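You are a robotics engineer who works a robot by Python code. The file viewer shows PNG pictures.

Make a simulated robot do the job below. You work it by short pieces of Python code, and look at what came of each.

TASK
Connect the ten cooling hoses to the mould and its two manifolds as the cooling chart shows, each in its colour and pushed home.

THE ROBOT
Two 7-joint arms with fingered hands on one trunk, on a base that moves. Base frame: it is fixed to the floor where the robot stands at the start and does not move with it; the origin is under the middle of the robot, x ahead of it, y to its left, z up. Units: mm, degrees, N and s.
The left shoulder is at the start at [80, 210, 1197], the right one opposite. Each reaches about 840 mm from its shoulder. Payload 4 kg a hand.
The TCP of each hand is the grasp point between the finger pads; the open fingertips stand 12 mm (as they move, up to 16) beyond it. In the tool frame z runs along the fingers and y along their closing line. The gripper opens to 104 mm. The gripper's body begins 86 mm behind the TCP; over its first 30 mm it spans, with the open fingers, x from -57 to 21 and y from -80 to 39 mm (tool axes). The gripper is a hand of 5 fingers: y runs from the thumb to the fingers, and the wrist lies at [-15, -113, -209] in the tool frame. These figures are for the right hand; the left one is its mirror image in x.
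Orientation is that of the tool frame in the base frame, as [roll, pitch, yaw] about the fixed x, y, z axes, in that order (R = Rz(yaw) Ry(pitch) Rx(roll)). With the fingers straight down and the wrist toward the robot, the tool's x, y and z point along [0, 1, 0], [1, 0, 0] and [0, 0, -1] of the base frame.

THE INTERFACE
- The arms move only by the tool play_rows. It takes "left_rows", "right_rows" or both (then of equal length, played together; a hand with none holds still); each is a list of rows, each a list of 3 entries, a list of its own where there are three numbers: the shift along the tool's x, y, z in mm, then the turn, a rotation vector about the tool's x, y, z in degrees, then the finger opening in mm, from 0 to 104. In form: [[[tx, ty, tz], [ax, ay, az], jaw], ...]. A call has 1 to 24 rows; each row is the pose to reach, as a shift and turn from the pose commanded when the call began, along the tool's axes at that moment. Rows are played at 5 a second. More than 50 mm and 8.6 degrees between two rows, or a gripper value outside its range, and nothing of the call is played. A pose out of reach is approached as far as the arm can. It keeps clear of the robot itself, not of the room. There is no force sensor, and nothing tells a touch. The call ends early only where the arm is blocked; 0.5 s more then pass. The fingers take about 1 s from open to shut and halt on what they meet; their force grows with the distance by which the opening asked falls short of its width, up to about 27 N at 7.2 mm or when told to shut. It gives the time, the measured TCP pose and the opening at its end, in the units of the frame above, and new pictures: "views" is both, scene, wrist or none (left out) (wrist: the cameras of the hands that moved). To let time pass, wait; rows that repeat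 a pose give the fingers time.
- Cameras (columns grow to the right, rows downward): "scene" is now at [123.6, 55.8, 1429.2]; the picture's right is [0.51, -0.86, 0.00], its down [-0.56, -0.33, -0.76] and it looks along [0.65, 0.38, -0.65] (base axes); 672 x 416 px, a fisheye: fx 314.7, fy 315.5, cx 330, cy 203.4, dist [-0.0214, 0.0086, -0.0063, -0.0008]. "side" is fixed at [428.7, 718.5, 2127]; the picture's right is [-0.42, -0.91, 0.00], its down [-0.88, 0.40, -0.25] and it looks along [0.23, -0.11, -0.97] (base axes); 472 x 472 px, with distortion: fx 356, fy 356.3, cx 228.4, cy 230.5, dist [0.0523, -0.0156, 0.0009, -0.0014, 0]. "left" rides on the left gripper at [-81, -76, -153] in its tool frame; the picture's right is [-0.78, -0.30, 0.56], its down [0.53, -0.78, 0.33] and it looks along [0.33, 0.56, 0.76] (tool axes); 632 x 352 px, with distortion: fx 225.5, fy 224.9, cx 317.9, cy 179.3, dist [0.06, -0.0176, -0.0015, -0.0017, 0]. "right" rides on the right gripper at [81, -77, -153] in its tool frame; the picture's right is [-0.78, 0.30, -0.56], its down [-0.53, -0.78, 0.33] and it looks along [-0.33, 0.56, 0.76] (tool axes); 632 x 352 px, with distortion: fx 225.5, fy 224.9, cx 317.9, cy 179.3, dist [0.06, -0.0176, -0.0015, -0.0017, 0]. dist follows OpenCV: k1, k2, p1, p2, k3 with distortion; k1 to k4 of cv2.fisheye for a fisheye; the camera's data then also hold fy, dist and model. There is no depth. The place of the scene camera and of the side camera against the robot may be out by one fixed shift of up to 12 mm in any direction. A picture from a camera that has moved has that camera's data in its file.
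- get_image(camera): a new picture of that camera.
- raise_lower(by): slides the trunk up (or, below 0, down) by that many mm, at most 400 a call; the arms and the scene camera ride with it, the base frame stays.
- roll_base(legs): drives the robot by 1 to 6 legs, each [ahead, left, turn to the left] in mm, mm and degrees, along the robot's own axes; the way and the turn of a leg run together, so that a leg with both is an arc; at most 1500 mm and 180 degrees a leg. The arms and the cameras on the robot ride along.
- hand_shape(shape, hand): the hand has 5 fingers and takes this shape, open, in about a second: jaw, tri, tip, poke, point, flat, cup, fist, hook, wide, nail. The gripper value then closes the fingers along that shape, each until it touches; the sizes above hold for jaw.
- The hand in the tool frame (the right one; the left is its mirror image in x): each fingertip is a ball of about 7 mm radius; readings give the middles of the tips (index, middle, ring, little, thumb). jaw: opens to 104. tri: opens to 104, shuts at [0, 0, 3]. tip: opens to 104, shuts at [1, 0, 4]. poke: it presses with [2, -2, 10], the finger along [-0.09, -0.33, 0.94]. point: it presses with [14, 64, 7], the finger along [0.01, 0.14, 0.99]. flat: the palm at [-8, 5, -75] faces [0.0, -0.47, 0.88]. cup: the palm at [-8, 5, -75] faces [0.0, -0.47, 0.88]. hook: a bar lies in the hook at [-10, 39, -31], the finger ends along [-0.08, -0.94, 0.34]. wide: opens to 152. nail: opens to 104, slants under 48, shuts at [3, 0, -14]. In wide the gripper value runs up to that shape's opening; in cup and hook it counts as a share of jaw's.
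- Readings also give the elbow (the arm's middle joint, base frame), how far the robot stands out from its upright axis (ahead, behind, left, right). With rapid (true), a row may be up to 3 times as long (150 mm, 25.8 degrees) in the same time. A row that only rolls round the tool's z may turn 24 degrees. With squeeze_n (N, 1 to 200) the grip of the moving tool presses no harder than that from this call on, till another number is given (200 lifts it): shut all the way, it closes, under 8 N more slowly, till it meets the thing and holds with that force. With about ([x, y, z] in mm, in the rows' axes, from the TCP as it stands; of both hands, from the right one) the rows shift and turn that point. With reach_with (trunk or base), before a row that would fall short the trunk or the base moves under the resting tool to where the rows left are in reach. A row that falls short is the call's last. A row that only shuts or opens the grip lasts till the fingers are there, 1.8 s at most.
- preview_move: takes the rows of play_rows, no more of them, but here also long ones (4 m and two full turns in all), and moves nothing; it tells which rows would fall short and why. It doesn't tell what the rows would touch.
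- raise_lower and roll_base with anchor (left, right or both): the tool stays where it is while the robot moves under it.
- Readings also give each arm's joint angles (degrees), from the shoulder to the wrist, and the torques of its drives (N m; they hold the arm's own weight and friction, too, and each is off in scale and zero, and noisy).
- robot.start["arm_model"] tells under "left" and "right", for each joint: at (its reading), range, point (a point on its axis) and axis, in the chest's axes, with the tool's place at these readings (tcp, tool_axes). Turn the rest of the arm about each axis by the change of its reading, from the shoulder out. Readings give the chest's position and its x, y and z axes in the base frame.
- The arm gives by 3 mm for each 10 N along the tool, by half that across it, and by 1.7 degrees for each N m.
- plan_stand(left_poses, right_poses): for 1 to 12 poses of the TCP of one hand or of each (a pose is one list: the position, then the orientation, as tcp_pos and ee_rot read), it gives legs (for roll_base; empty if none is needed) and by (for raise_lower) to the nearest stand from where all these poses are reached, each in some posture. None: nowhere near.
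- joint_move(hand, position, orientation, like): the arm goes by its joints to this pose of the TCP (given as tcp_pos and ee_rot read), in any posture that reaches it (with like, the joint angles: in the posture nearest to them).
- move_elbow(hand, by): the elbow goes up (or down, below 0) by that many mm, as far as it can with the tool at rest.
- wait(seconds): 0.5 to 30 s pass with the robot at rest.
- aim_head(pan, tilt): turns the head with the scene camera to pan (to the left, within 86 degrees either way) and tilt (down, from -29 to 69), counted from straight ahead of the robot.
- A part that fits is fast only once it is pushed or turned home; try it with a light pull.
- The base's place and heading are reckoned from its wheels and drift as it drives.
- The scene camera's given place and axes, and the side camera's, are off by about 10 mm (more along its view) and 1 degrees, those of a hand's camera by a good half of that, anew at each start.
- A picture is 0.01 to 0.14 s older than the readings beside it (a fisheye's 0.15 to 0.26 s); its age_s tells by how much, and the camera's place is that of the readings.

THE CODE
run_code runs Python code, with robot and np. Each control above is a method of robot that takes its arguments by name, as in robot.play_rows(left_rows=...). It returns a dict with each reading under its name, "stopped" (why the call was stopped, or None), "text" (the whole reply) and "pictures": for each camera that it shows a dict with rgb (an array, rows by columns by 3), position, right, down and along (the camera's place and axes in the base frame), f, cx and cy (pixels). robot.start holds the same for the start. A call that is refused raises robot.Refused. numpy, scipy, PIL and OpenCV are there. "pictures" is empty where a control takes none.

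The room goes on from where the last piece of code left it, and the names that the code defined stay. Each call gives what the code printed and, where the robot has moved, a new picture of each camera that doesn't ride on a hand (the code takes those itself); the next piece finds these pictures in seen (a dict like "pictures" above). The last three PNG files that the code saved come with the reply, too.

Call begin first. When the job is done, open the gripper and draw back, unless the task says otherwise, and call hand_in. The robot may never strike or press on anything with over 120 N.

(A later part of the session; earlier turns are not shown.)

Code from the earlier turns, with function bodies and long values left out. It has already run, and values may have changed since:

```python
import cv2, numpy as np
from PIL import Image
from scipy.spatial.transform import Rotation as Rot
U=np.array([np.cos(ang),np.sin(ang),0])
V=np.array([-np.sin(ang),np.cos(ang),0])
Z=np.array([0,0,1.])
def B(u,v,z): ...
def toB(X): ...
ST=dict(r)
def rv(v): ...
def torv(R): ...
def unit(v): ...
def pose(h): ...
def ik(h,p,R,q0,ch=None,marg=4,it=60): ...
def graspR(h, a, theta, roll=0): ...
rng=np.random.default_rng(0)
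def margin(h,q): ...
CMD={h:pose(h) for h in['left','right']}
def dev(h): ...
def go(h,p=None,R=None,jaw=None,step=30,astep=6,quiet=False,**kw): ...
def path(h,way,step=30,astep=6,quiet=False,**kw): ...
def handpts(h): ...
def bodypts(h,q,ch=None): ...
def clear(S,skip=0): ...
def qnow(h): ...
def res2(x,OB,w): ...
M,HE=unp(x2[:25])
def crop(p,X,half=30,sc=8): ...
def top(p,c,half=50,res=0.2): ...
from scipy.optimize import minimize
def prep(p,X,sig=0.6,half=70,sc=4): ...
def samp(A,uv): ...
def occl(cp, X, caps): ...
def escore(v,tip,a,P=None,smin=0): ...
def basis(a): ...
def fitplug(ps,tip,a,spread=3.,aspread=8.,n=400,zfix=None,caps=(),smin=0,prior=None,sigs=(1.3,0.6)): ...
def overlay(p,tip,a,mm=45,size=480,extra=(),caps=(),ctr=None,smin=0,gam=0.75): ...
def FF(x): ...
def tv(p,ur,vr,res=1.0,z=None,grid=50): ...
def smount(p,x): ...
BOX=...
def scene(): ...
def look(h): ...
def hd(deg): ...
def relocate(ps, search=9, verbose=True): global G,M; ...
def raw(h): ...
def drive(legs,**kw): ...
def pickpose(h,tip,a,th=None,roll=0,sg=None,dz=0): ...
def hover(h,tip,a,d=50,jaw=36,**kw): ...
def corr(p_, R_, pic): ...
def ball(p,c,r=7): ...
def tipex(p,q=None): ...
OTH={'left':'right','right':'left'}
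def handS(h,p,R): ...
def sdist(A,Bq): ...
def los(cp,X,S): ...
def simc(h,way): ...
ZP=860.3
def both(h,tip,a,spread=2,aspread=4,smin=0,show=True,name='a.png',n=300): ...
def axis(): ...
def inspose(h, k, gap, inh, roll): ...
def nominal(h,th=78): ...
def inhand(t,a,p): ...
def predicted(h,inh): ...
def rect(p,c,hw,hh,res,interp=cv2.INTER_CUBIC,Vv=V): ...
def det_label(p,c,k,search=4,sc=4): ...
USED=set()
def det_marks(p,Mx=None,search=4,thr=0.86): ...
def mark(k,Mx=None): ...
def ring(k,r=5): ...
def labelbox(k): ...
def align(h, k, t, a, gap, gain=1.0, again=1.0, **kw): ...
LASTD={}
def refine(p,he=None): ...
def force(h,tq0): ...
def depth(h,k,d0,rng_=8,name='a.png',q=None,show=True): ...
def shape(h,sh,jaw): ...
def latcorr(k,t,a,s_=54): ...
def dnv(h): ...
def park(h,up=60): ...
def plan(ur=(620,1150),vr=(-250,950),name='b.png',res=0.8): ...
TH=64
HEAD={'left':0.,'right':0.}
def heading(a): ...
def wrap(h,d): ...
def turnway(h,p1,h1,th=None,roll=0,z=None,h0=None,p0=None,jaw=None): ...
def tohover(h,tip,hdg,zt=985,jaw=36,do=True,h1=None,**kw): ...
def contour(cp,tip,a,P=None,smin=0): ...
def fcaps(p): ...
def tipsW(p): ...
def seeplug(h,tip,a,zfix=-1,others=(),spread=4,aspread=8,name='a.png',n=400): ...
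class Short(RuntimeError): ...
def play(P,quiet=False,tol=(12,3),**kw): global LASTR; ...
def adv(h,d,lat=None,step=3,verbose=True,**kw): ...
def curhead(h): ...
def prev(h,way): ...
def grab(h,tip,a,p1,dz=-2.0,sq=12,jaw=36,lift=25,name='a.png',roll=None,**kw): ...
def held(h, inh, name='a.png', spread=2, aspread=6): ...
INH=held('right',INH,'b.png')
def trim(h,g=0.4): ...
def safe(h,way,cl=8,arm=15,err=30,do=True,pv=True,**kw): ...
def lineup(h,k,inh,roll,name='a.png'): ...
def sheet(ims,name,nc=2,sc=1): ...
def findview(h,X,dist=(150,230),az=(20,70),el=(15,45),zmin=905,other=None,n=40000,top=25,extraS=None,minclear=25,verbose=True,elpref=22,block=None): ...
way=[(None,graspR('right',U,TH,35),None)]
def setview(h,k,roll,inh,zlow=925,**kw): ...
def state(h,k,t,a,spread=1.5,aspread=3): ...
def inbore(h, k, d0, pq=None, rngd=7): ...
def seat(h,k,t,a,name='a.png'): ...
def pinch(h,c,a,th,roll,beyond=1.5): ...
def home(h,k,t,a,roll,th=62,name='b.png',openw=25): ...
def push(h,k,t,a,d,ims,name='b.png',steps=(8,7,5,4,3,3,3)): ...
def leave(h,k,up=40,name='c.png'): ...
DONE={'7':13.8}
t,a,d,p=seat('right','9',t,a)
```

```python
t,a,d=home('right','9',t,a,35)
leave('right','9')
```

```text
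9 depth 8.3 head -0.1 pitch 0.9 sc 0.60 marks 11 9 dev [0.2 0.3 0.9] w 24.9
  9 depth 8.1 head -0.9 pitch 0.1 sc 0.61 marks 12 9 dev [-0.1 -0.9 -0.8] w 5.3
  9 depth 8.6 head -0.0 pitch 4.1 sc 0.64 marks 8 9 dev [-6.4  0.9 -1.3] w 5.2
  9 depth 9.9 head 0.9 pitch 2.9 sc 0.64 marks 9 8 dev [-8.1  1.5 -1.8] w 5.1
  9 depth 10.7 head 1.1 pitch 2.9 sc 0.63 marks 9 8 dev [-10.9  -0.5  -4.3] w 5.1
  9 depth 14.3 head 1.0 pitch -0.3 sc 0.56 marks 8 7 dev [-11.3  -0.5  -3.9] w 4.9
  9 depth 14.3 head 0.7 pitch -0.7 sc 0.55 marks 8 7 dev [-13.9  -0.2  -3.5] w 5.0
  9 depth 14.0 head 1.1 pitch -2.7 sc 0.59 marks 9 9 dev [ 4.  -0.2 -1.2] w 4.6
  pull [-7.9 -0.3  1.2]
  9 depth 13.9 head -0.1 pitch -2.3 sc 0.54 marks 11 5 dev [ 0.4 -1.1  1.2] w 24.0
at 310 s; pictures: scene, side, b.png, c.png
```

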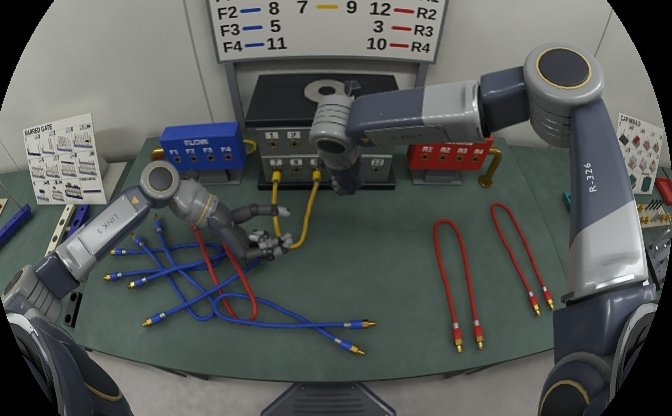

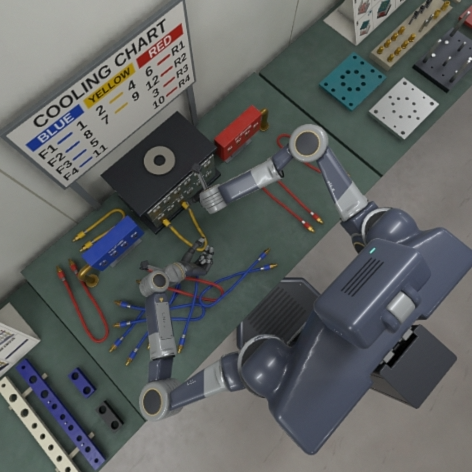

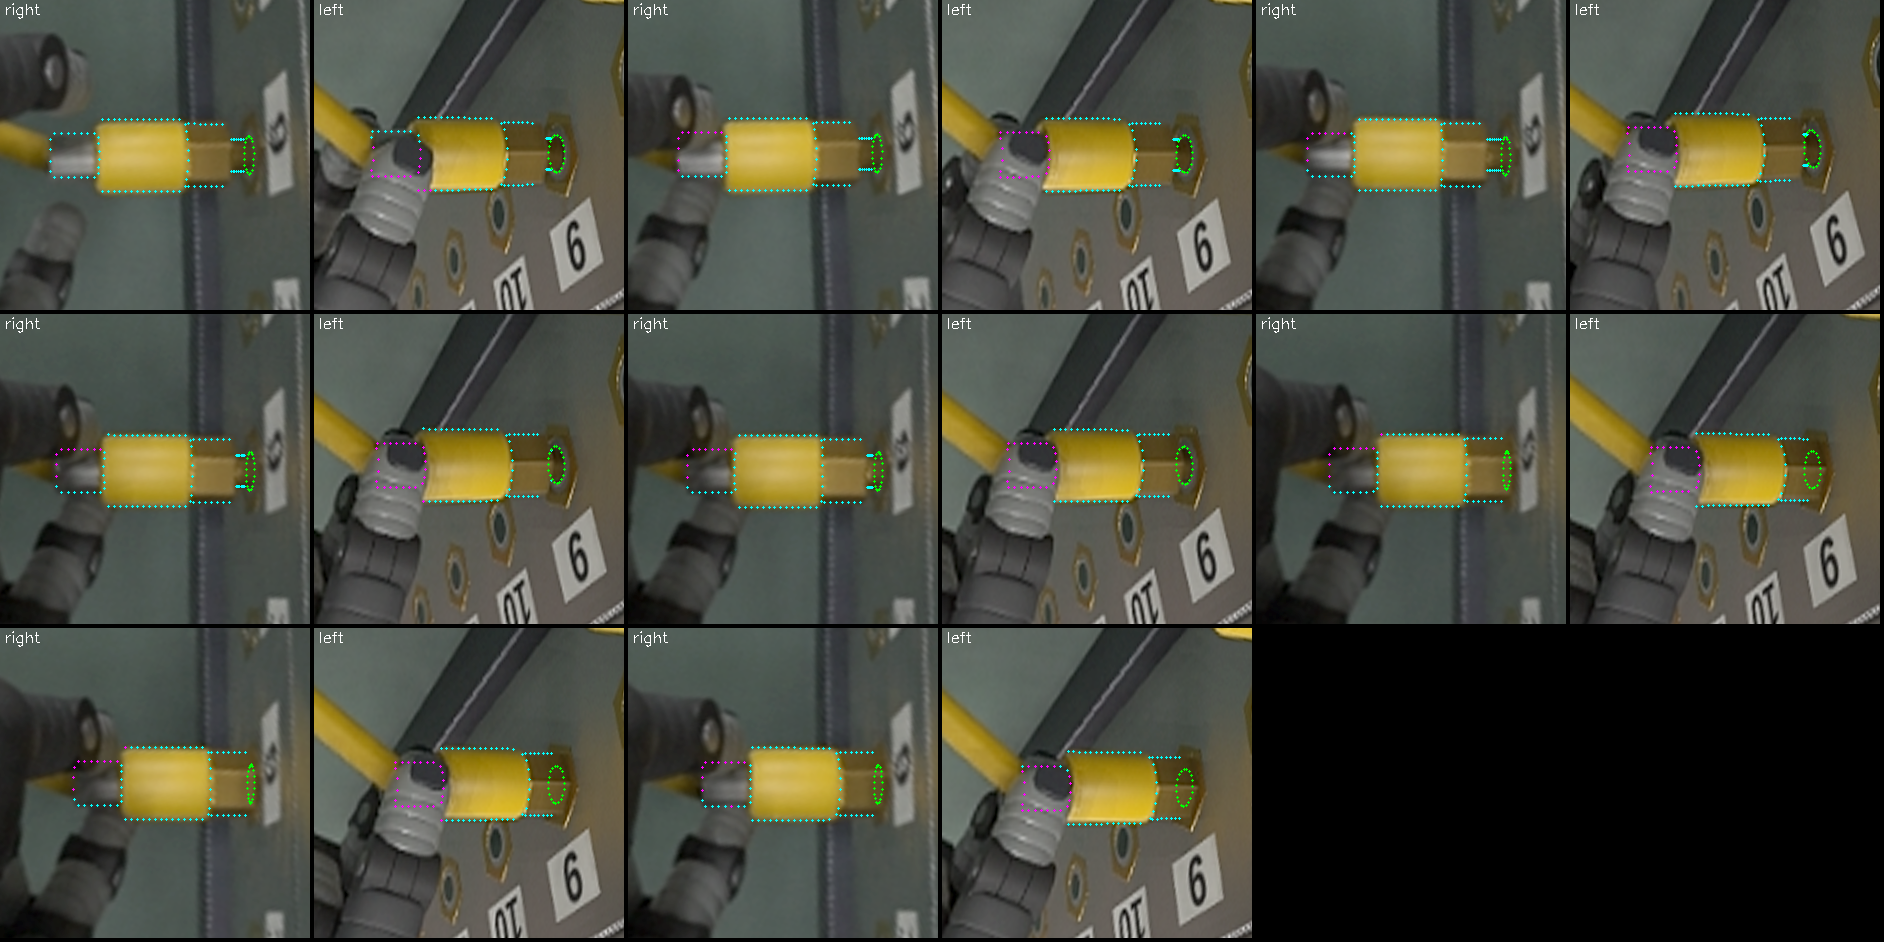

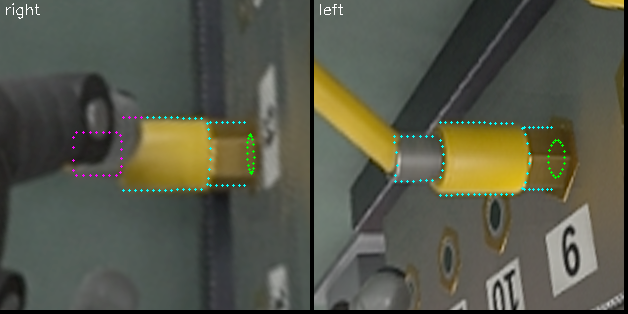

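```python
PARK={'left':(B(900,640,1080),graspR('left',U,55,40)),'right':(B(900,20,1080),graspR('right',U,55,40))}
def park(h,up=50):
    way=[(CMD[h][0]+B(-20,0,up),None,None),(*PARK[h],None)]
    safe(h,way,step=40,astep=7,quiet=True);HEAD[h]=0
def tohover(h,tip,hdg,zt=985,jaw=36,do=True,h1=None,via=None,**kw):
    h1=wrap(h,hdg) if h1 is None else h1;a=hd(hdg);hp,R,j=hover(h,tip,a,jaw=jaw,**kw);m=1 if h=='left' else -1
    way=[];p0=CMD[h][0];h0=HEAD[h]
    if via is not None:
        p0=B(*via);way=[(p0,graspR(h,hd(h0),TH,15),jaw)]
    way+=turnway(h,np.r_[hp[:2],zt],h1,th=kw.get('th'),jaw=jaw,p0=p0)+[(hp,R,j)]
    c=safe(h,way,do=do)
    if do: HEAD[h]=h1
    return c
park('left')
tohover('right',B(677,30,ZP),180,via=(930,170,985))
tip,a,p1=seeplug('right',B(677,30,ZP),hd(180))
```

```text
right at [715.8   6.9 906.5] dev [ 0.8 -1.2 -1.9] [-0.1 -0.1  0.1] w 34.6 q [  80   91 -125   94  -48   76   93] elb [ 583. -180. 1261.]
plug tip [683.6  28.9 860.3] heading 179.0 pitch 0.0 score 53.5 marks 1 [ 0.1 -0.2 -0.7 -0.  -0.   0.4]
at 324 s; pictures: scene, side, a.png
```

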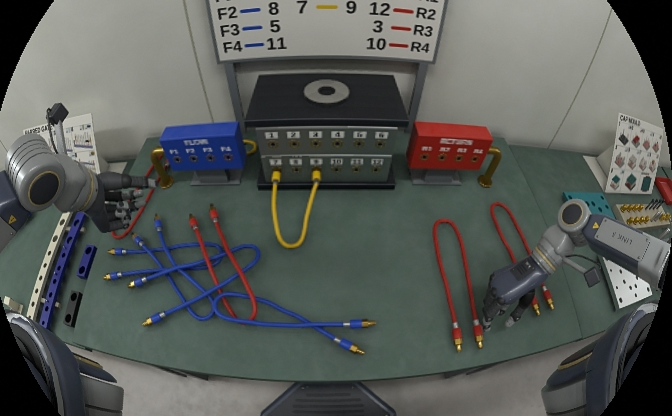

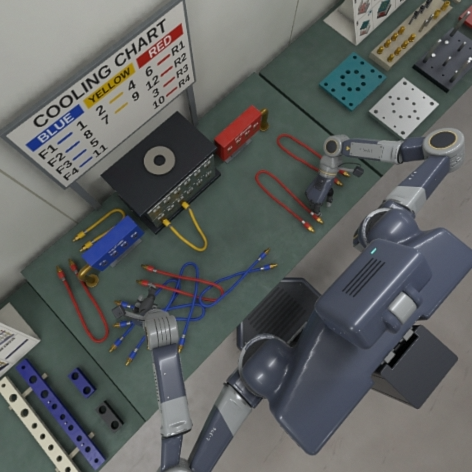

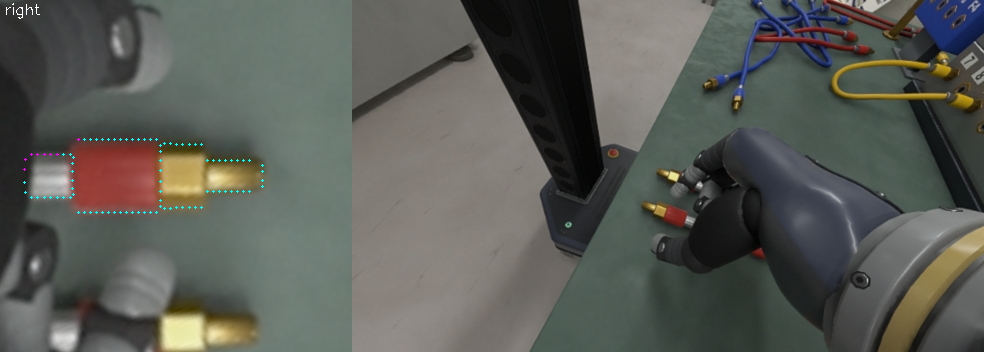

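```python
INH=grab('right',tip,a,p1,name='a.png')
def carry(h,inh,pts,rollend=30,name='a.png'):
    # pts: list of (u,v,z,heading)
    way=[];p0=CMD[h][0];h0=HEAD[h]
    for i,(u,v,z,hh) in enumerate(pts):
        way+=turnway(h,B(u,v,z),hh,p0=p0,h0=h0,roll=rollend if i==len(pts)-1 else 0);p0=B(u,v,z);h0=hh
    safe(h,way,step=22,astep=5);HEAD[h]=h0
    return held(h,inh,name,spread=2,aspread=9)
assert ST['right_gripper_width']>9
INH=carry('right',INH,[(740,30,940,-181),(830,110,960,-110),(920,200,960,-50),(990,290,945,0)],35,'b.png')
```

```text
width 8.4 10.9 dev [ 1.3 -0.2  1.1] [[0.4, 12.7, 4.6], [1.1, -15.0, 3.2]]
held c [ 0.8 -1.5  4. ] theta 64.1 yaw -0.6 sc 41 w 10.9
right at [989.  290.9 944.4] dev [-1.   0.9 -0.6] [ 0.1 -0.1  0.2] w 11.9 q [  16   99 -116   94 -105   64   10] elb [ 825.   20. 1298.]
held c [ 0.5 -1.4  4.8] theta 60.0 yaw -4.3 sc 39 w 11.9
at 339 s; pictures: scene, side, a.png, b.png
```

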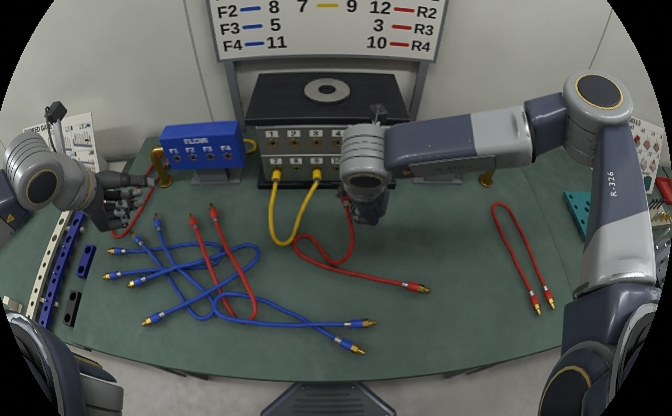

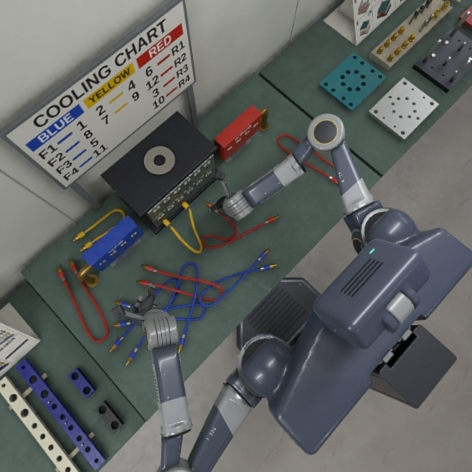

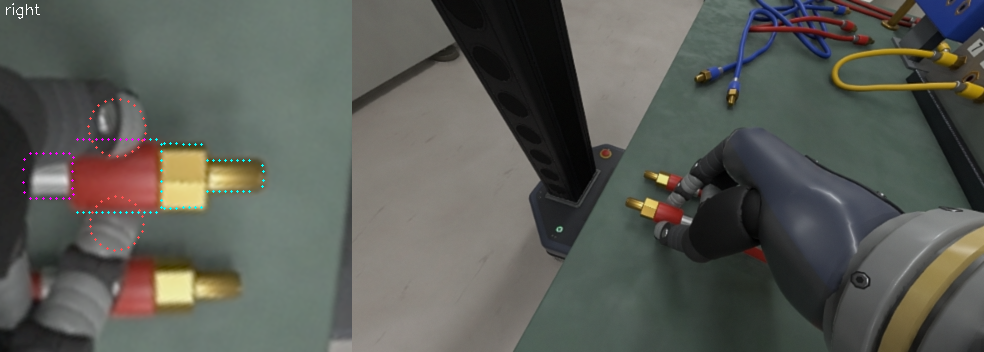

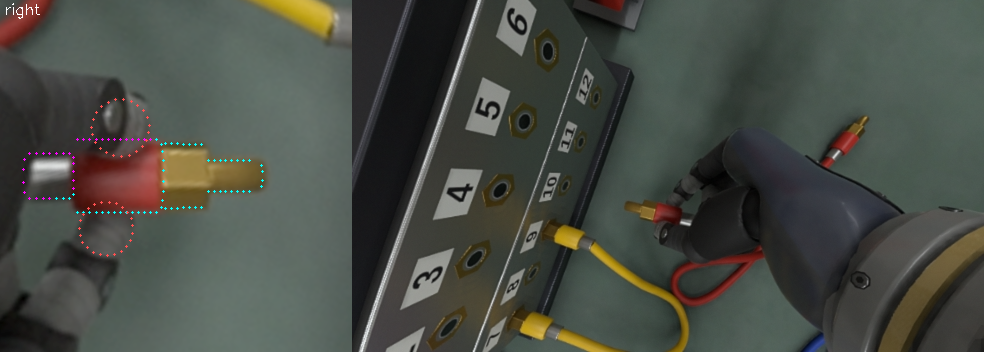

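```python
def insert(h,k,inh,roll,zlow=930,**kw):
    setview(h,k,roll,inh,zlow=zlow,**kw)
    t,a=lineup(h,k,inh,roll)
    return finish(h,k,t,a,roll)
def lineup(h,k,inh,roll,name='a.png',first=25):
    pp,R=inspose(h,k,first,inh,roll);safe(h,[(pp,R,None)],cl=4,step=15,astep=4,quiet=True)
    t,a,p,q,i0=both(h,*predicted(h,inh),spread=2.5,aspread=7,show=False,n=400);print('   rel',toB(t-M[k]),len(p['ob']),len(q['ob']))
    ok=False
    for it,gap in enumerate((10,4.5,4,4)):
        t,a=align(h,k,t,a,gap,gain=1.0 if it<2 else 0.7,again=1.0 if it==0 else 0.7)
        t,a,p,q,i1=both(h,t,a,spread=1,aspread=2.5,show=False,n=120);e=t-M[k];A=axis();el=np.linalg.norm(e-A*(e@A));an=np.degrees(np.arccos(min(1,a@A)))
        print('   rel',toB(e),len(p['ob']),len(q['ob']))
        if it>0 and el<0.9 and an<2.2: ok=True;break
    ex=[(ring(k),(0,255,0))]
    sheet([overlay(z,t,a,mm=42,size=352,ctr=M[k]-A*20,extra=ex,caps=fcaps(p)) for z in(p,q)]+[q['rgb']],name,3)
    if not ok and el>1.4: raise RuntimeError('not lined up')
    return t,a
setview('right','10',35,INH,zlow=935)
t,a=lineup('right','10',INH,35)
```

```text
view: tcp [915. 375. 963.] cam [1007.  517. 1047.] d 259 el 30 q [ 47.  74. -96.  90. -68.  69. -32.] 5876 74
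left at [914.7 375.9 963.8] dev [-0.3  0.9  1.2] [ 0.3 -0.  -0.1] w 39.8 q [ 48  74 -96  91 -70  69 -31] elb [ 729.  764. 1159.]
tip [1068.7  300.7  926.3] head -6.1 pitch 11.2 sc 43 | in hand c [ 0.8 -3.5  3.5] theta 72.6 yaw -6.0 w 10.3 t 343.7
   rel [-27.5  -4.2  10. ] 14 4
tip [1086.2  302.3  917.8] head -4.1 pitch 3.2 sc 39 | in hand c [ 0.7 -3.2  3.2] theta 77.3 yaw -4.3 w 10.2 t 346.4
   rel [-10.   -2.7   1.4] 2 4
tip [1091.1  304.2  916.7] head -2.6 pitch 2.4 sc 39 | in hand c [ 0.1 -2.9  3.5] theta 79.2 yaw -4.1 w 10.2 t 347.2
   rel [-5.1 -0.7  0.3] 0 4
tip [1092.5  304.   918.3] head -2.2 pitch 2.9 sc 32 | in hand c [ 0.6 -3.2  3.2] theta 81.7 yaw -4.2 w 10.2 t 347.8
   rel [-3.7 -1.   2. ] 0 4
tip [1091.5  306.8  920.3] head -0.9 pitch 2.8 sc 23 | in hand c [-0.9 -4.8  1.6] theta 83.6 yaw -5.2 w 10.2 t 348.4
   rel [-4.7  1.9  4. ] 0 4
Traceback (most recent call last):
  File "code70", line 20, in <module>
    t,a=lineup('right','10',INH,35)
        ~~~~~~^^^^^^^^^^^^^^^^^^^^^
  File "code70", line 17, in lineup
    if not ok and el>1.4: raise RuntimeError('not lined up')
                          ^^^^^^^^^^^^^^^^^^^^^^^^^^^^^^^^^^
RuntimeError: not lined up
at 348 s; pictures: scene, side, a.png
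```

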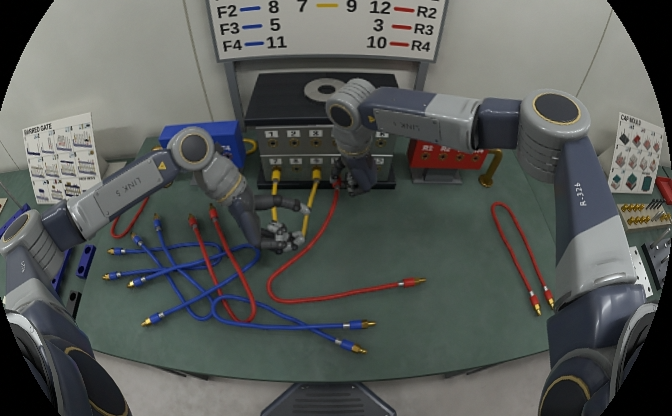

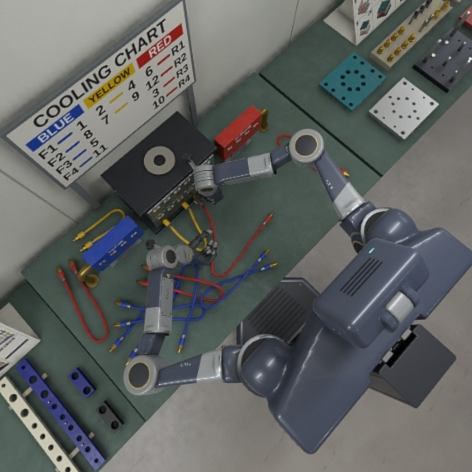

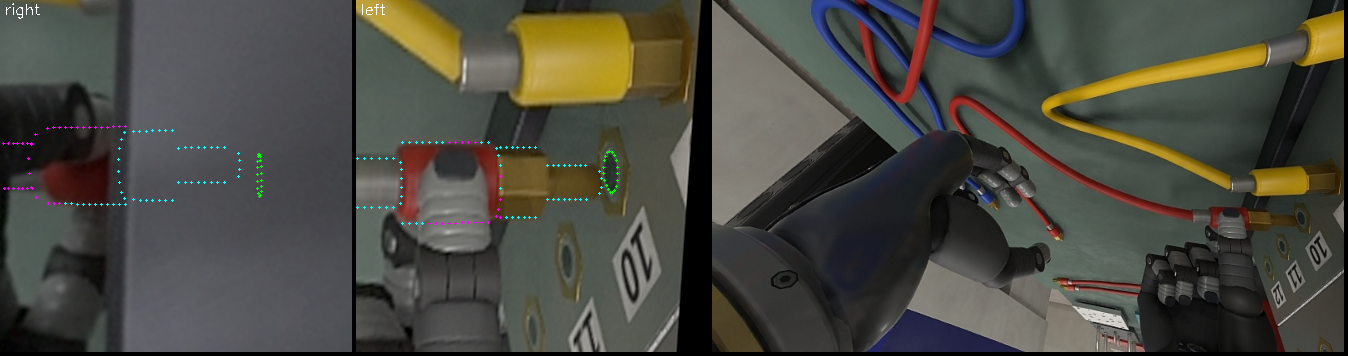

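```python
print(clear(bodypts('right',qnow('right'))))
adv('right',-25,step=8)
go('right',jaw=0,squeeze_n=17,quiet=True)
t,a,p,q,i0=both('right',M['10']-axis()*29.5+B(0,0,1),unit(axis()+B(0,-0.03,0.05)),spread=2,aspread=4);print(toB(t-M['10']),len(p['ob']),len(q['ob']))
for g in(20,30,38):
    pp,R=CMD['right'];print(g,clear(handS('right',pp+axis()*g,R)))
```

```text
(6.3, 'mtop', 15)
 adv -25 dev [ 0.4 -0.6 -0.1] [-0.3 -0.1  0.2] w 10.2
tip [1067.8  305.2  918.2] head -2.2 pitch 2.4 sc 39 | in hand c [ 0.  -3.4  3. ] theta 84.0 yaw -3.9 w 8.5 t 350.5
[-28.4   0.3   1.9] 0 4
20 (4.3, 'mtop', 15)
30 (4.3, 'mtop', 15)
38 (4.2, 'mtop', 13)
at 351 s; pictures: scene, side, a.png
```

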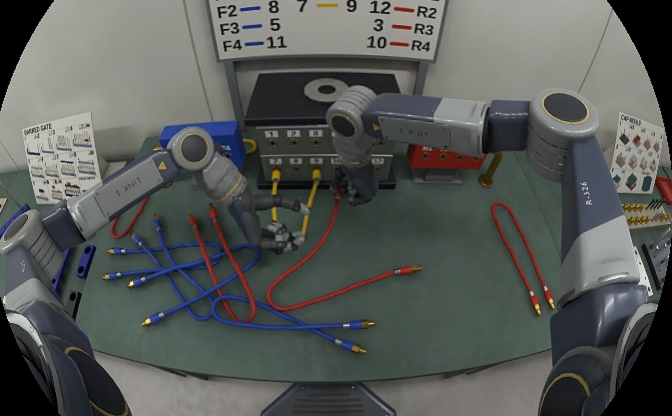

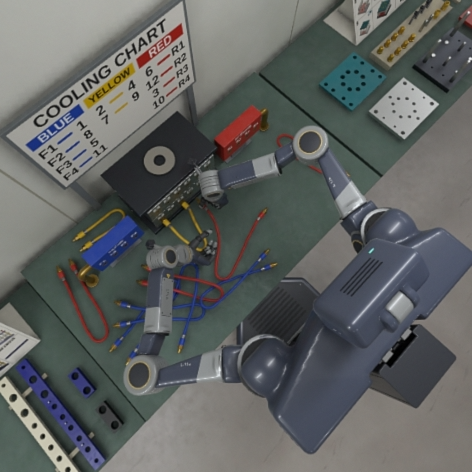

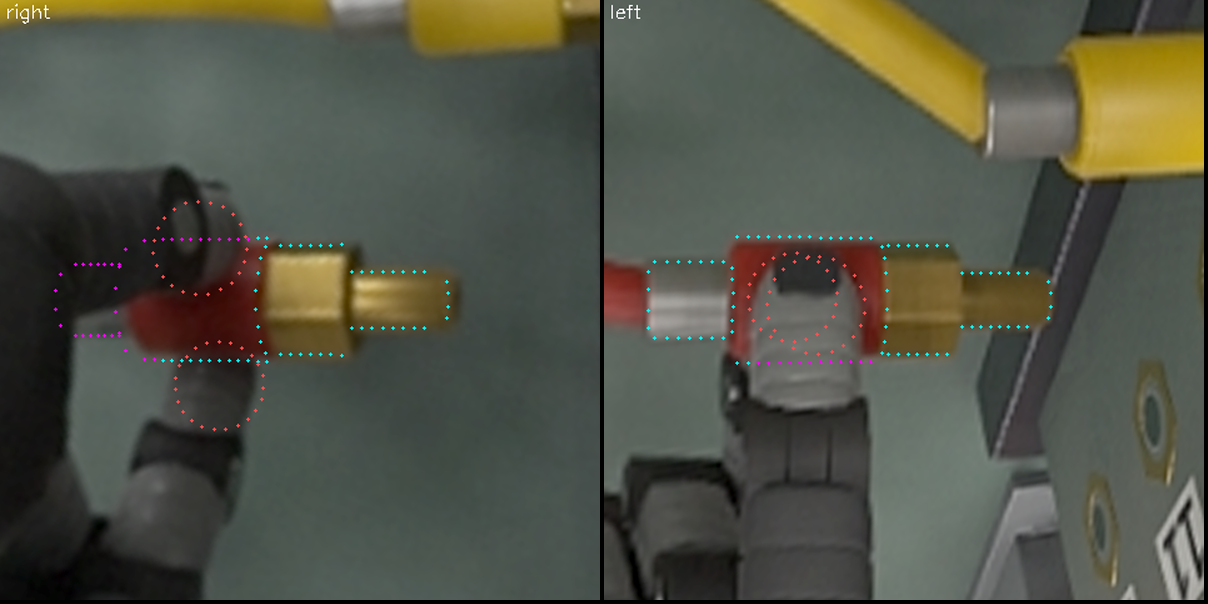

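```python
t,a=align('right','10',t,a,26,again=0)
t,a,p,q,i0=both('right',t,a,spread=1,aspread=2,show=False);print(toB(t-M['10']),len(p['ob']),len(q['ob']))
t,a=align('right','10',t,a,3,again=0,gain=0.7)
ims=[];x,im,e=depth('left','10',-3,rng_=3,show=False);ims.append(im)
adv('right',8,-e*x[1]*0.7);x,im,e=depth('left','10',3,rng_=5,show=False);ims.append(im)
sheet(ims,'a.png',3)
```

```text
tip [1069.5  304.7  917.6] head -2.6 pitch 2.8 sc 37 | in hand c [-1.2 -3.7  2.3] theta 84.5 yaw -3.8 w 9.1 t 351.2
[-26.7  -0.3   1.2] 0 4
socket 10 depth -2.7 lateral -0.9 (dir [0.53, -0.85]) tilt -3.9 sc 0.51 marks 4
 adv 8 dev [-1.3 -0.9 -0.4] [-0.2  0.   0.3] w 10.8
socket 10 depth 2.4 lateral 0.1 (dir [0.53, -0.85]) tilt -5.8 sc 0.51 marks 2
at 354 s; pictures: scene, side, a.png
```

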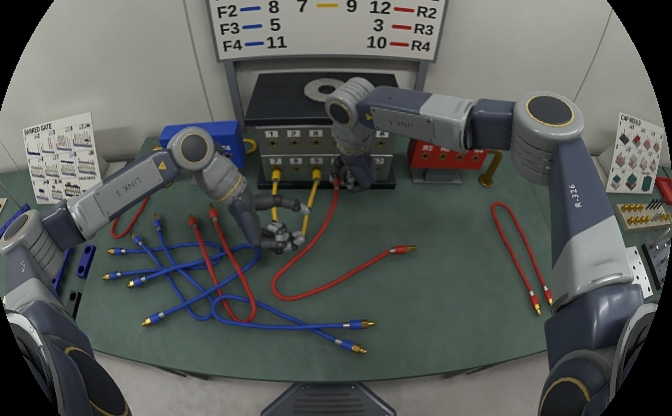

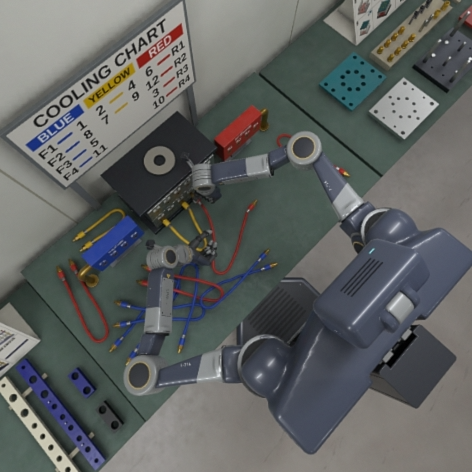

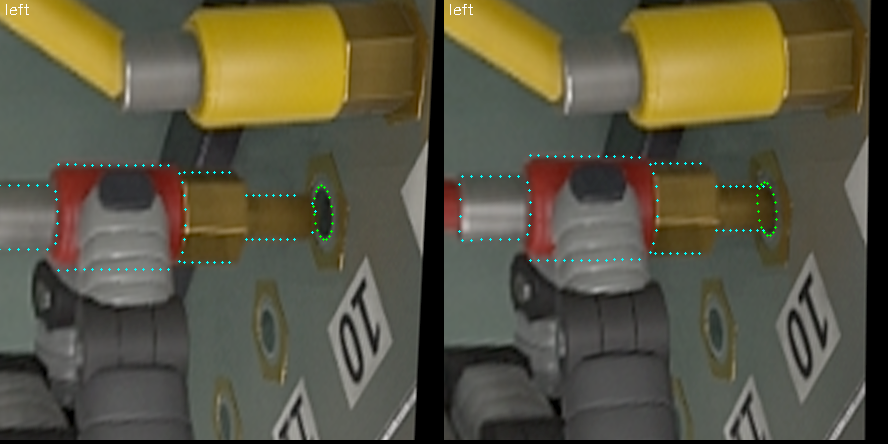

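```python
adv('right',4,-e*2.5);x,im,e=depth('left','10',4,rng_=4,show=False);ims=[im]
def lean(h,deg):
    p0,R0=CMD[h];m=1 if h=='right' else -1;c=p0+R0@np.array([0,-2,3.3]);dR=rv(R0[:,1]*deg*m)
    go(h,c+dR@(p0-c),dR@R0,step=4,astep=2.5,quiet=True,tol=(20,4))
R0=CMD['right'][1];print(np.degrees(np.arccos((rv(R0[:,1]*16)@R0)[:,2]@axis())),np.degrees(np.arccos(R0[:,2]@axis())))
if x[0]>3:
    lean('right',17)
    t,a,d,i,p=inbore('right','10',5);ims+=i
sheet(ims,'a.png',3)
```

```text
adv 4 dev [-2.7 -0.6  0.1] [-0.2  0.1  0.2] w 9.5
socket 10 depth 3.8 lateral 0.2 (dir [0.53, -0.85]) tilt -2.3 sc 0.51 marks 0
64.88851417637268 80.83721869699768
  10 depth 7.2 head -0.9 pitch 2.7 sc 0.45 marks 6 3 dev [-0.7  0.3  0.8] w 9.4
at 357 s; pictures: scene, side, a.png
```

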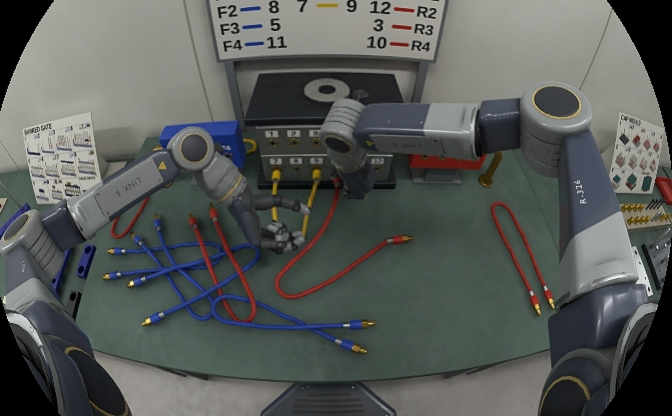

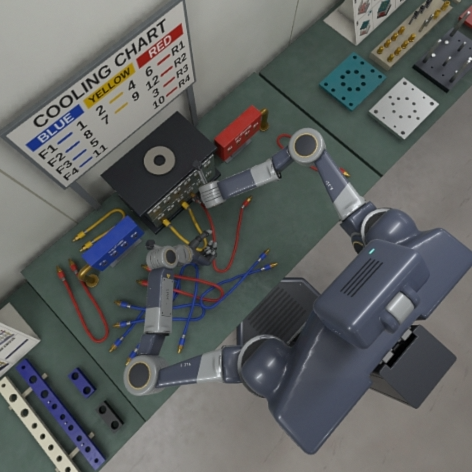

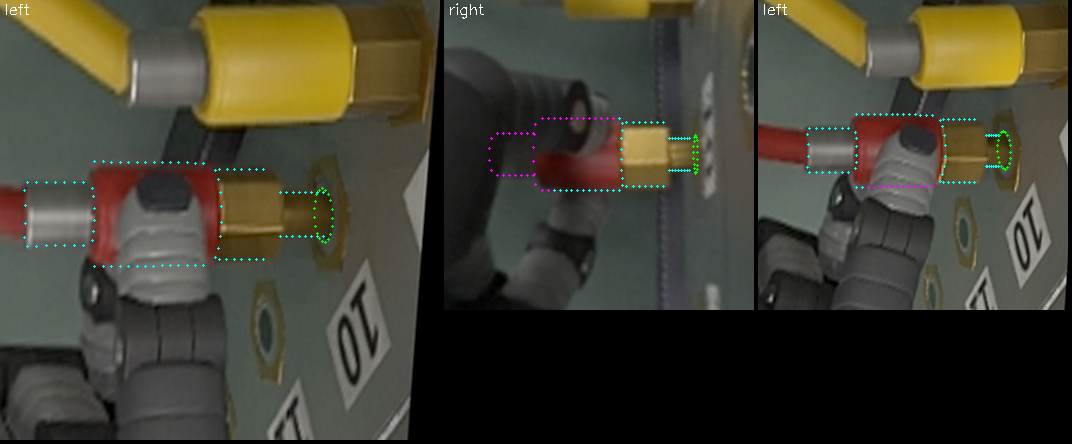

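```python
adv('right',5);t,a,d,i,p=inbore('right','10',8,rngd=3)
t,a,d=home('right','10',t,a,35)
leave('right','10')
park('left');park('right');sc_=plan(name='a.png')
```

```text
adv 5 dev [-4.6  0.3  0.4] [-0.1  0.2  0.3] w 9.4
  10 depth 7.7 head -0.4 pitch 3.1 sc 0.44 marks 6 3 dev [-4.6  0.3  0.4] w 9.4
  10 depth 7.4 head -0.1 pitch 3.1 sc 0.58 marks 10 3 dev [-0.3 -0.2  1.3] w 25.7
  10 depth 7.4 head -4.6 pitch 2.1 sc 0.61 marks 11 3 dev [ 0.5 -1.   1.6] w 2.7
  10 depth 7.5 head -3.4 pitch 2.8 sc 0.62 marks 11 3 dev [-4.1  0.   0.5] w 0.1
Traceback (most recent call last):
  File "code74", line 3, in <module>
    t,a,d=home('right','10',t,a,35)
          ~~~~^^^^^^^^^^^^^^^^^^^^^
  File "code66", line 48, in home
    return push(h,k,t,a,d,ims,name)
  File "code66", line 53, in push
    if w<2.5 or w>10.5: sheet(ims,name,6);raise RuntimeError('pinch slipped')
                                          ^^^^^^^^^^^^^^^^^^^^^^^^^^^^^^^^^^^
RuntimeError: pinch slipped
at 365 s; pictures: scene, side, b.png
```

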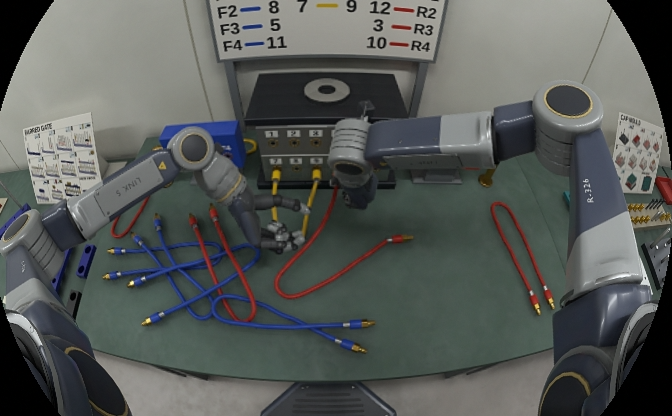

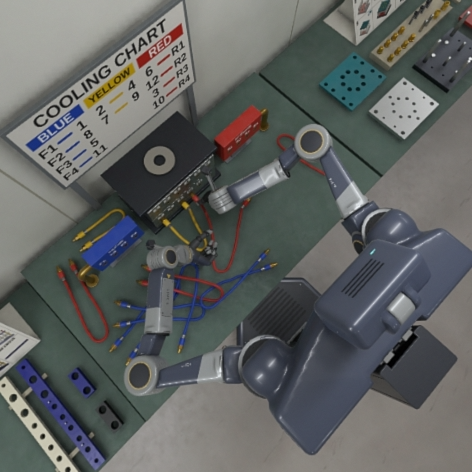

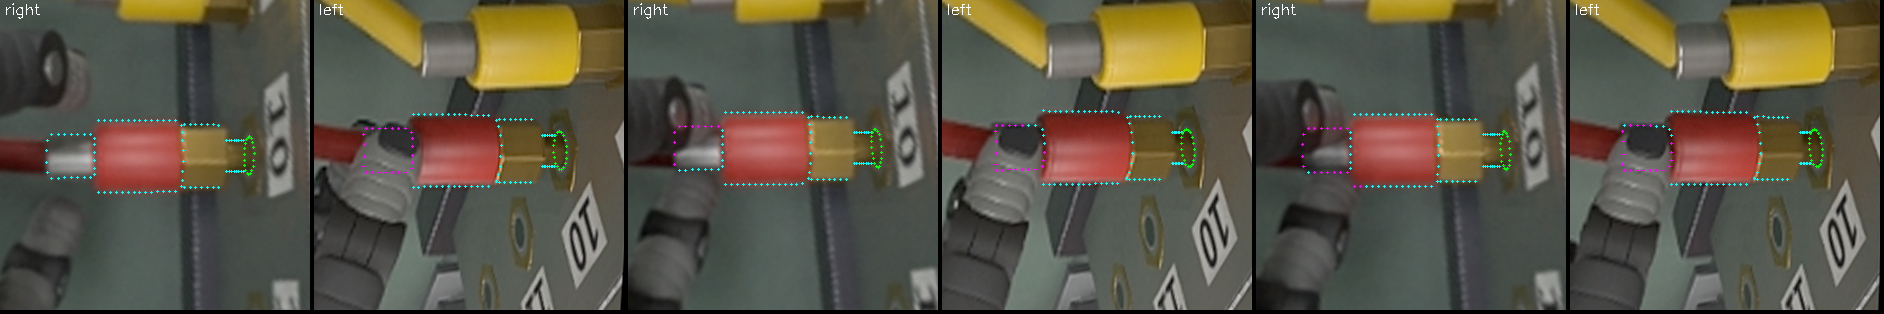

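```python
def pinchoff(h,t,a,p):
    T=tipsW(p);c=T.mean(0)-t;s_=-(c@a);o=c+a*s_;tR=p['true'][1];dn=unit(tR[:,2]-a*(a@tR[:,2]))
    return s_,o@dn,o@tR[:,1],np.linalg.norm(T[0]-T[-1])-14
def push(h,k,t,a,d,ims,name='b.png',steps=(8,7,5,4,3,3,3),p=None):
    ok=False
    for st in steps:
        adv(h,st,np.clip(latcorr(k,t,a)*0.7,-2.5,2.5),verbose=False);t,a,d,i,p=inbore(h,k,10.5,rngd=5);ims+=i
        s_,be,yo,gp=pinchoff(h,t,a,p);print('     pinch s %.1f beyond %.1f y %.1f gap %.1f'%(s_,be,yo,gp))
        if d>12.8: ok=True;break
        if be<-4.5 or be>9 or s_<44: sheet(ims[-12:],name,6);raise RuntimeError('pinch slipped')
        if dev(h)[0][0]<-18: break
    if not ok: sheet(ims[-12:],name,6);raise RuntimeError('not home')
    adv(h,3,verbose=False);t,a,d,i,p=inbore(h,k,13,rngd=4);ims+=i
    adv(h,dev(h)[0][0]-2,verbose=False,step=5);TQ=np.array(ST[h+'_joint torques']);adv(h,-6,verbose=False);t,a,d,i,p=inbore(h,k,13,rngd=4);ims+=i;print('  pull',force(h,TQ))
    adv(h,6,verbose=False);sheet(ims[-6:],name,6)
    if d<12.8: raise RuntimeError('pulled out')
    return t,a,d
t,a,d,i,p=inbore('right','10',8,rngd=3);print(pinchoff('right',t,a,p))
t,a,d=push('right','10',t,a,d,i,steps=(6,5,4,3,3,3))
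leave('right','10')
park('left');park('right');sc_=plan(name='a.png')
```

```text
10 depth 7.6 head -3.4 pitch 2.7 sc 0.58 marks 11 4 dev [-4.1  0.   0.5] w 0.1
(np.float64(54.410473609427186), np.float64(-2.87374257578049), np.float64(0.9985716680089415), np.float64(4.968658360569389))
  10 depth 8.1 head -1.9 pitch 6.0 sc 0.54 marks 10 4 dev [-5.  -2.2  2.7] w 0.1
     pinch s 47.6 beyond -10.7 y 2.0 gap -2.0
Traceback (most recent call last):
  File "code75", line 20, in <module>
    t,a,d=push('right','10',t,a,d,i,steps=(6,5,4,3,3,3))
          ~~~~^^^^^^^^^^^^^^^^^^^^^^^^^^^^^^^^^^^^^^^^^^
  File "code75", line 11, in push
    if be<-4.5 or be>9 or s_<44: sheet(ims[-12:],name,6);raise RuntimeError('pinch slipped')
                                                         ^^^^^^^^^^^^^^^^^^^^^^^^^^^^^^^^^^^
RuntimeError: pinch slipped
at 366 s; pictures: scene, side, b.png
```

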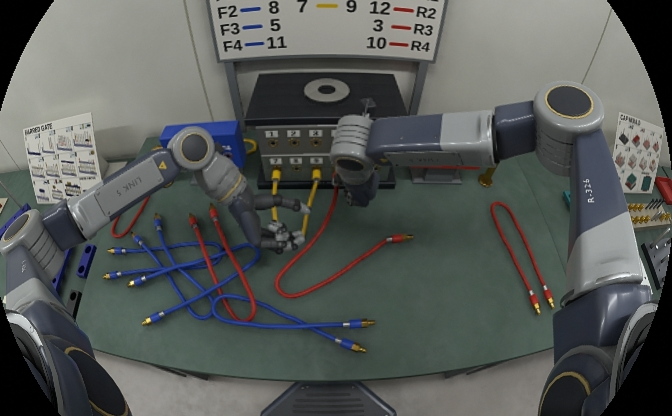

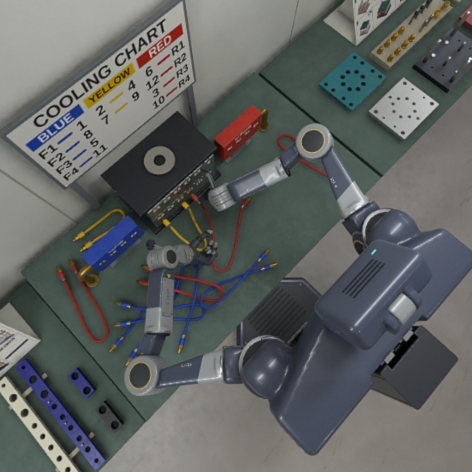

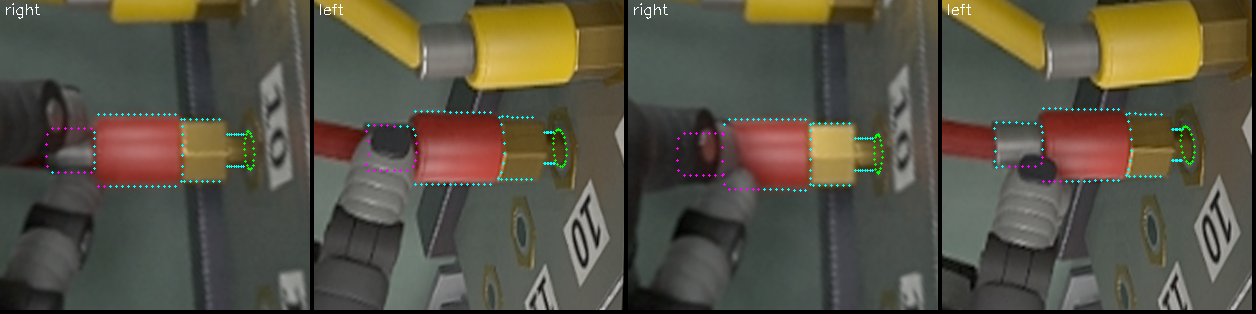

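```python
def home(h,k,t,a,roll,th=62,name='b.png',openw=25,beyond=3.5):
    A=axis();ims=[];d=(t-M[k])@A
    adv(h,min(0,dev(h)[0][0]+0.5),verbose=False)
    go(h,jaw=openw,quiet=True)
    pp,R=pinch(h,t-a*57.5,A,th,roll,beyond=beyond);pic=look(h);go(h,*corr(pp,R,pic),step=6,astep=2,quiet=True)
    t,a,d,i,p=inbore(h,k,d,rngd=5);ims+=i
    if d<5: sheet(ims,name,6);raise RuntimeError('plug came out')
    pp,R=pinch(h,t-a*57,A,th,roll,beyond=beyond);go(h,*corr(pp,R,p),step=6,astep=2,quiet=True)
    go(h,jaw=0,squeeze_n=14,quiet=True);t,a,d,i,p=inbore(h,k,d,rngd=4);ims+=i
    s_,be,yo,gp=pinchoff(h,t,a,p);print('     pinch s %.1f beyond %.1f y %.1f gap %.1f'%(s_,be,yo,gp))
    if be<-0.5: sheet(ims,name,6);raise RuntimeError('pinch shallow')
    return push(h,k,t,a,d,ims,name)
t,a,d,i,p=inbore('right','10',8,rngd=3)
t,a,d=home('right','10',t,a,35)
leave('right','10')
park('left');park('right');sc_=plan(name='a.png')
```

```text
10 depth 8.1 head -1.8 pitch 6.0 sc 0.54 marks 10 3 dev [-5.  -2.2  2.7] w 0.1
  10 depth 7.7 head -1.9 pitch 3.6 sc 0.62 marks 11 3 dev [-0.4 -1.6  0.9] w 25.1
  10 depth 7.8 head 2.1 pitch 3.1 sc 0.59 marks 11 3 dev [-1.5 -2.4 -0.7] w 5.3
     pinch s 53.2 beyond 4.7 y 1.1 gap 7.8
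  10 depth 8.0 head 0.9 pitch 3.6 sc 0.61 marks 10 4 dev [-6.3 -3.8 -1.3] w 5.2
     pinch s 52.9 beyond 4.3 y 1.8 gap 8.3
  10 depth 9.6 head 0.9 pitch 4.0 sc 0.64 marks 9 3 dev [-12.   -2.9  -3.4] w 5.3
     pinch s 53.0 beyond 4.7 y 1.5 gap 6.2
  10 depth 13.8 head -0.6 pitch 1.8 sc 0.59 marks 9 3 dev [-12.   -2.2  -3.1] w 5.3
     pinch s 52.6 beyond 4.5 y 2.1 gap 6.2
  10 depth 14.1 head 0.1 pitch 1.4 sc 0.59 marks 9 3 dev [-15.9  -1.5  -3.4] w 5.3
  10 depth 13.8 head 1.3 pitch -1.9 sc 0.61 marks 11 3 dev [ 5.7 -2.3 -0.7] w 4.6
  pull [-10.8  -1.1   0.4]
  10 depth 13.9 head -0.4 pitch -1.7 sc 0.61 marks 12 3 dev [ 0.9 -0.4  1.6] w 24.6
at 386 s; pictures: scene, side, b.png, c.png, a.png
```

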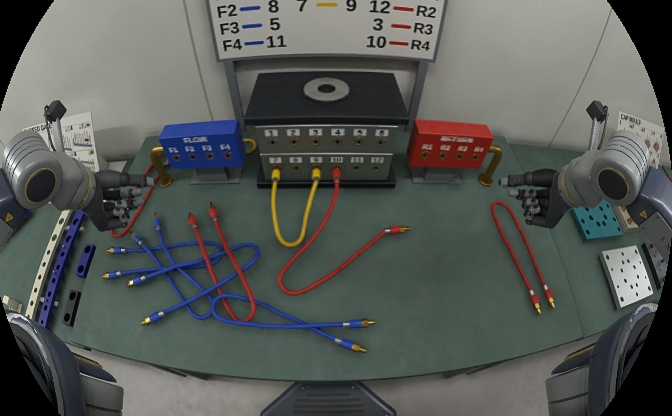

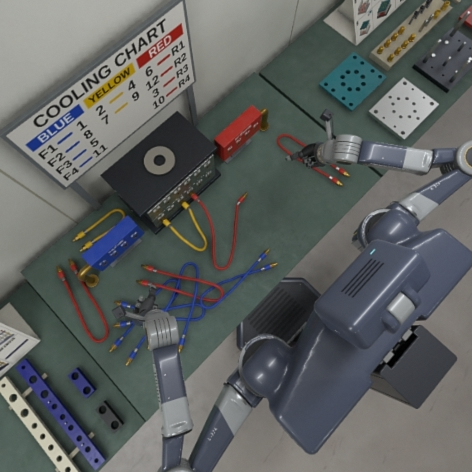

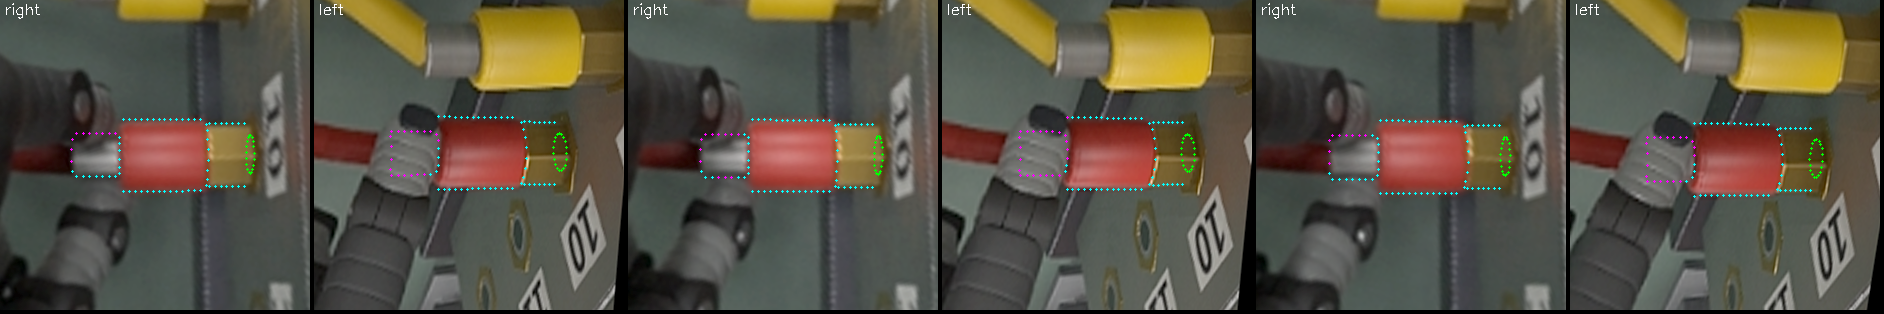

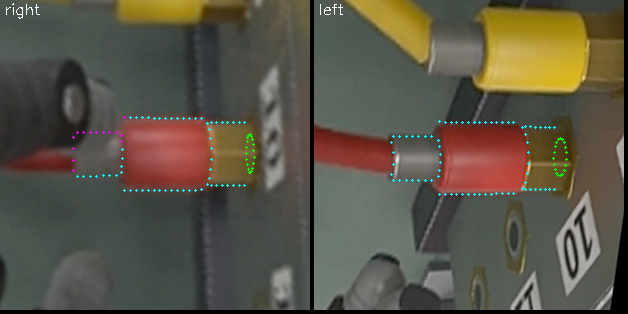

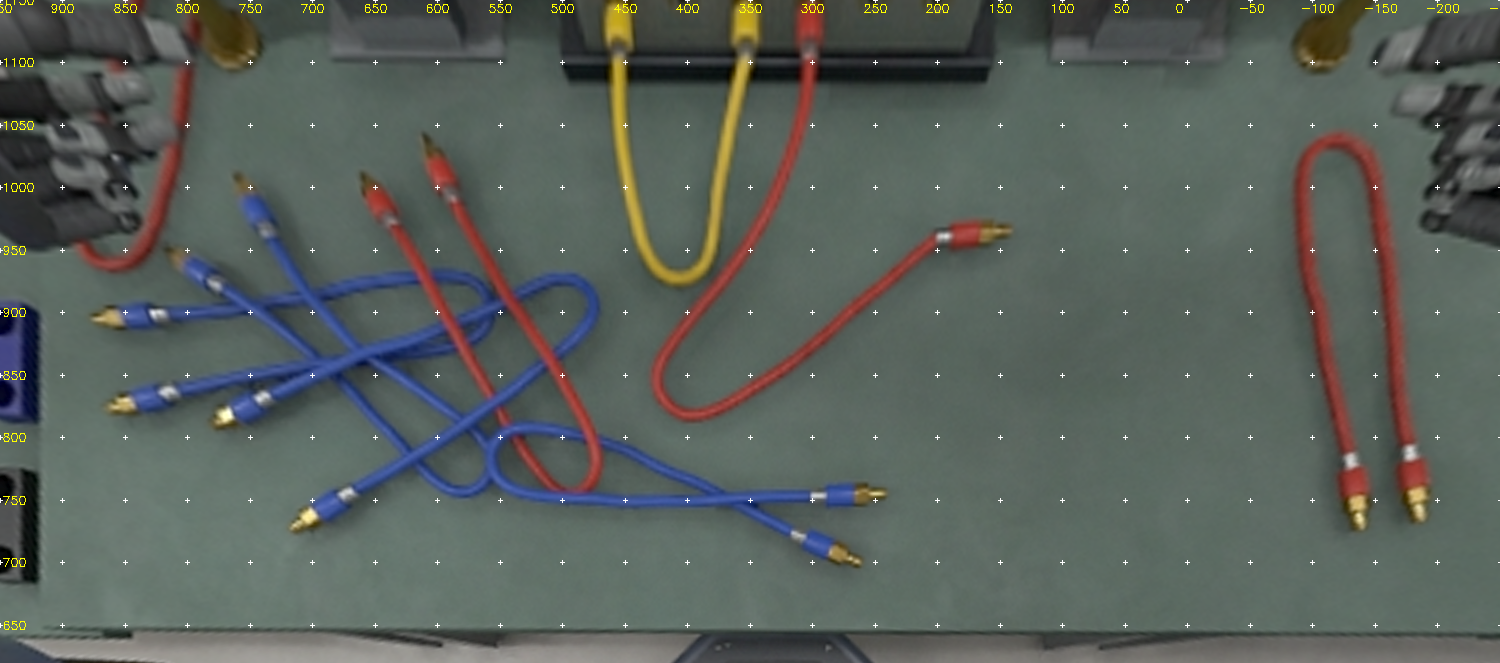

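```python
shape('left','tip',36)
tohover('left',B(966,140,ZP),-86,via=(900,480,1000),zt=975)
tip,a,p1=seeplug('left',B(966,140,ZP),hd(-86))
```

```text
left at [941.8 173.6 908.2] dev [-0.6 -2.1 -0.6] [ 0.3 -0.1  0.1] w 34.2 q [  -4   88 -120   88 -143   53  -44] elb [ 849.  533. 1240.]
plug tip [965.6 142.2 860.3] heading -83.3 pitch 0.0 score 56.4 marks 16 [-0.9 -1.6  0.6  0.2  0.   0.1]
at 397 s; pictures: scene, side, a.png
```

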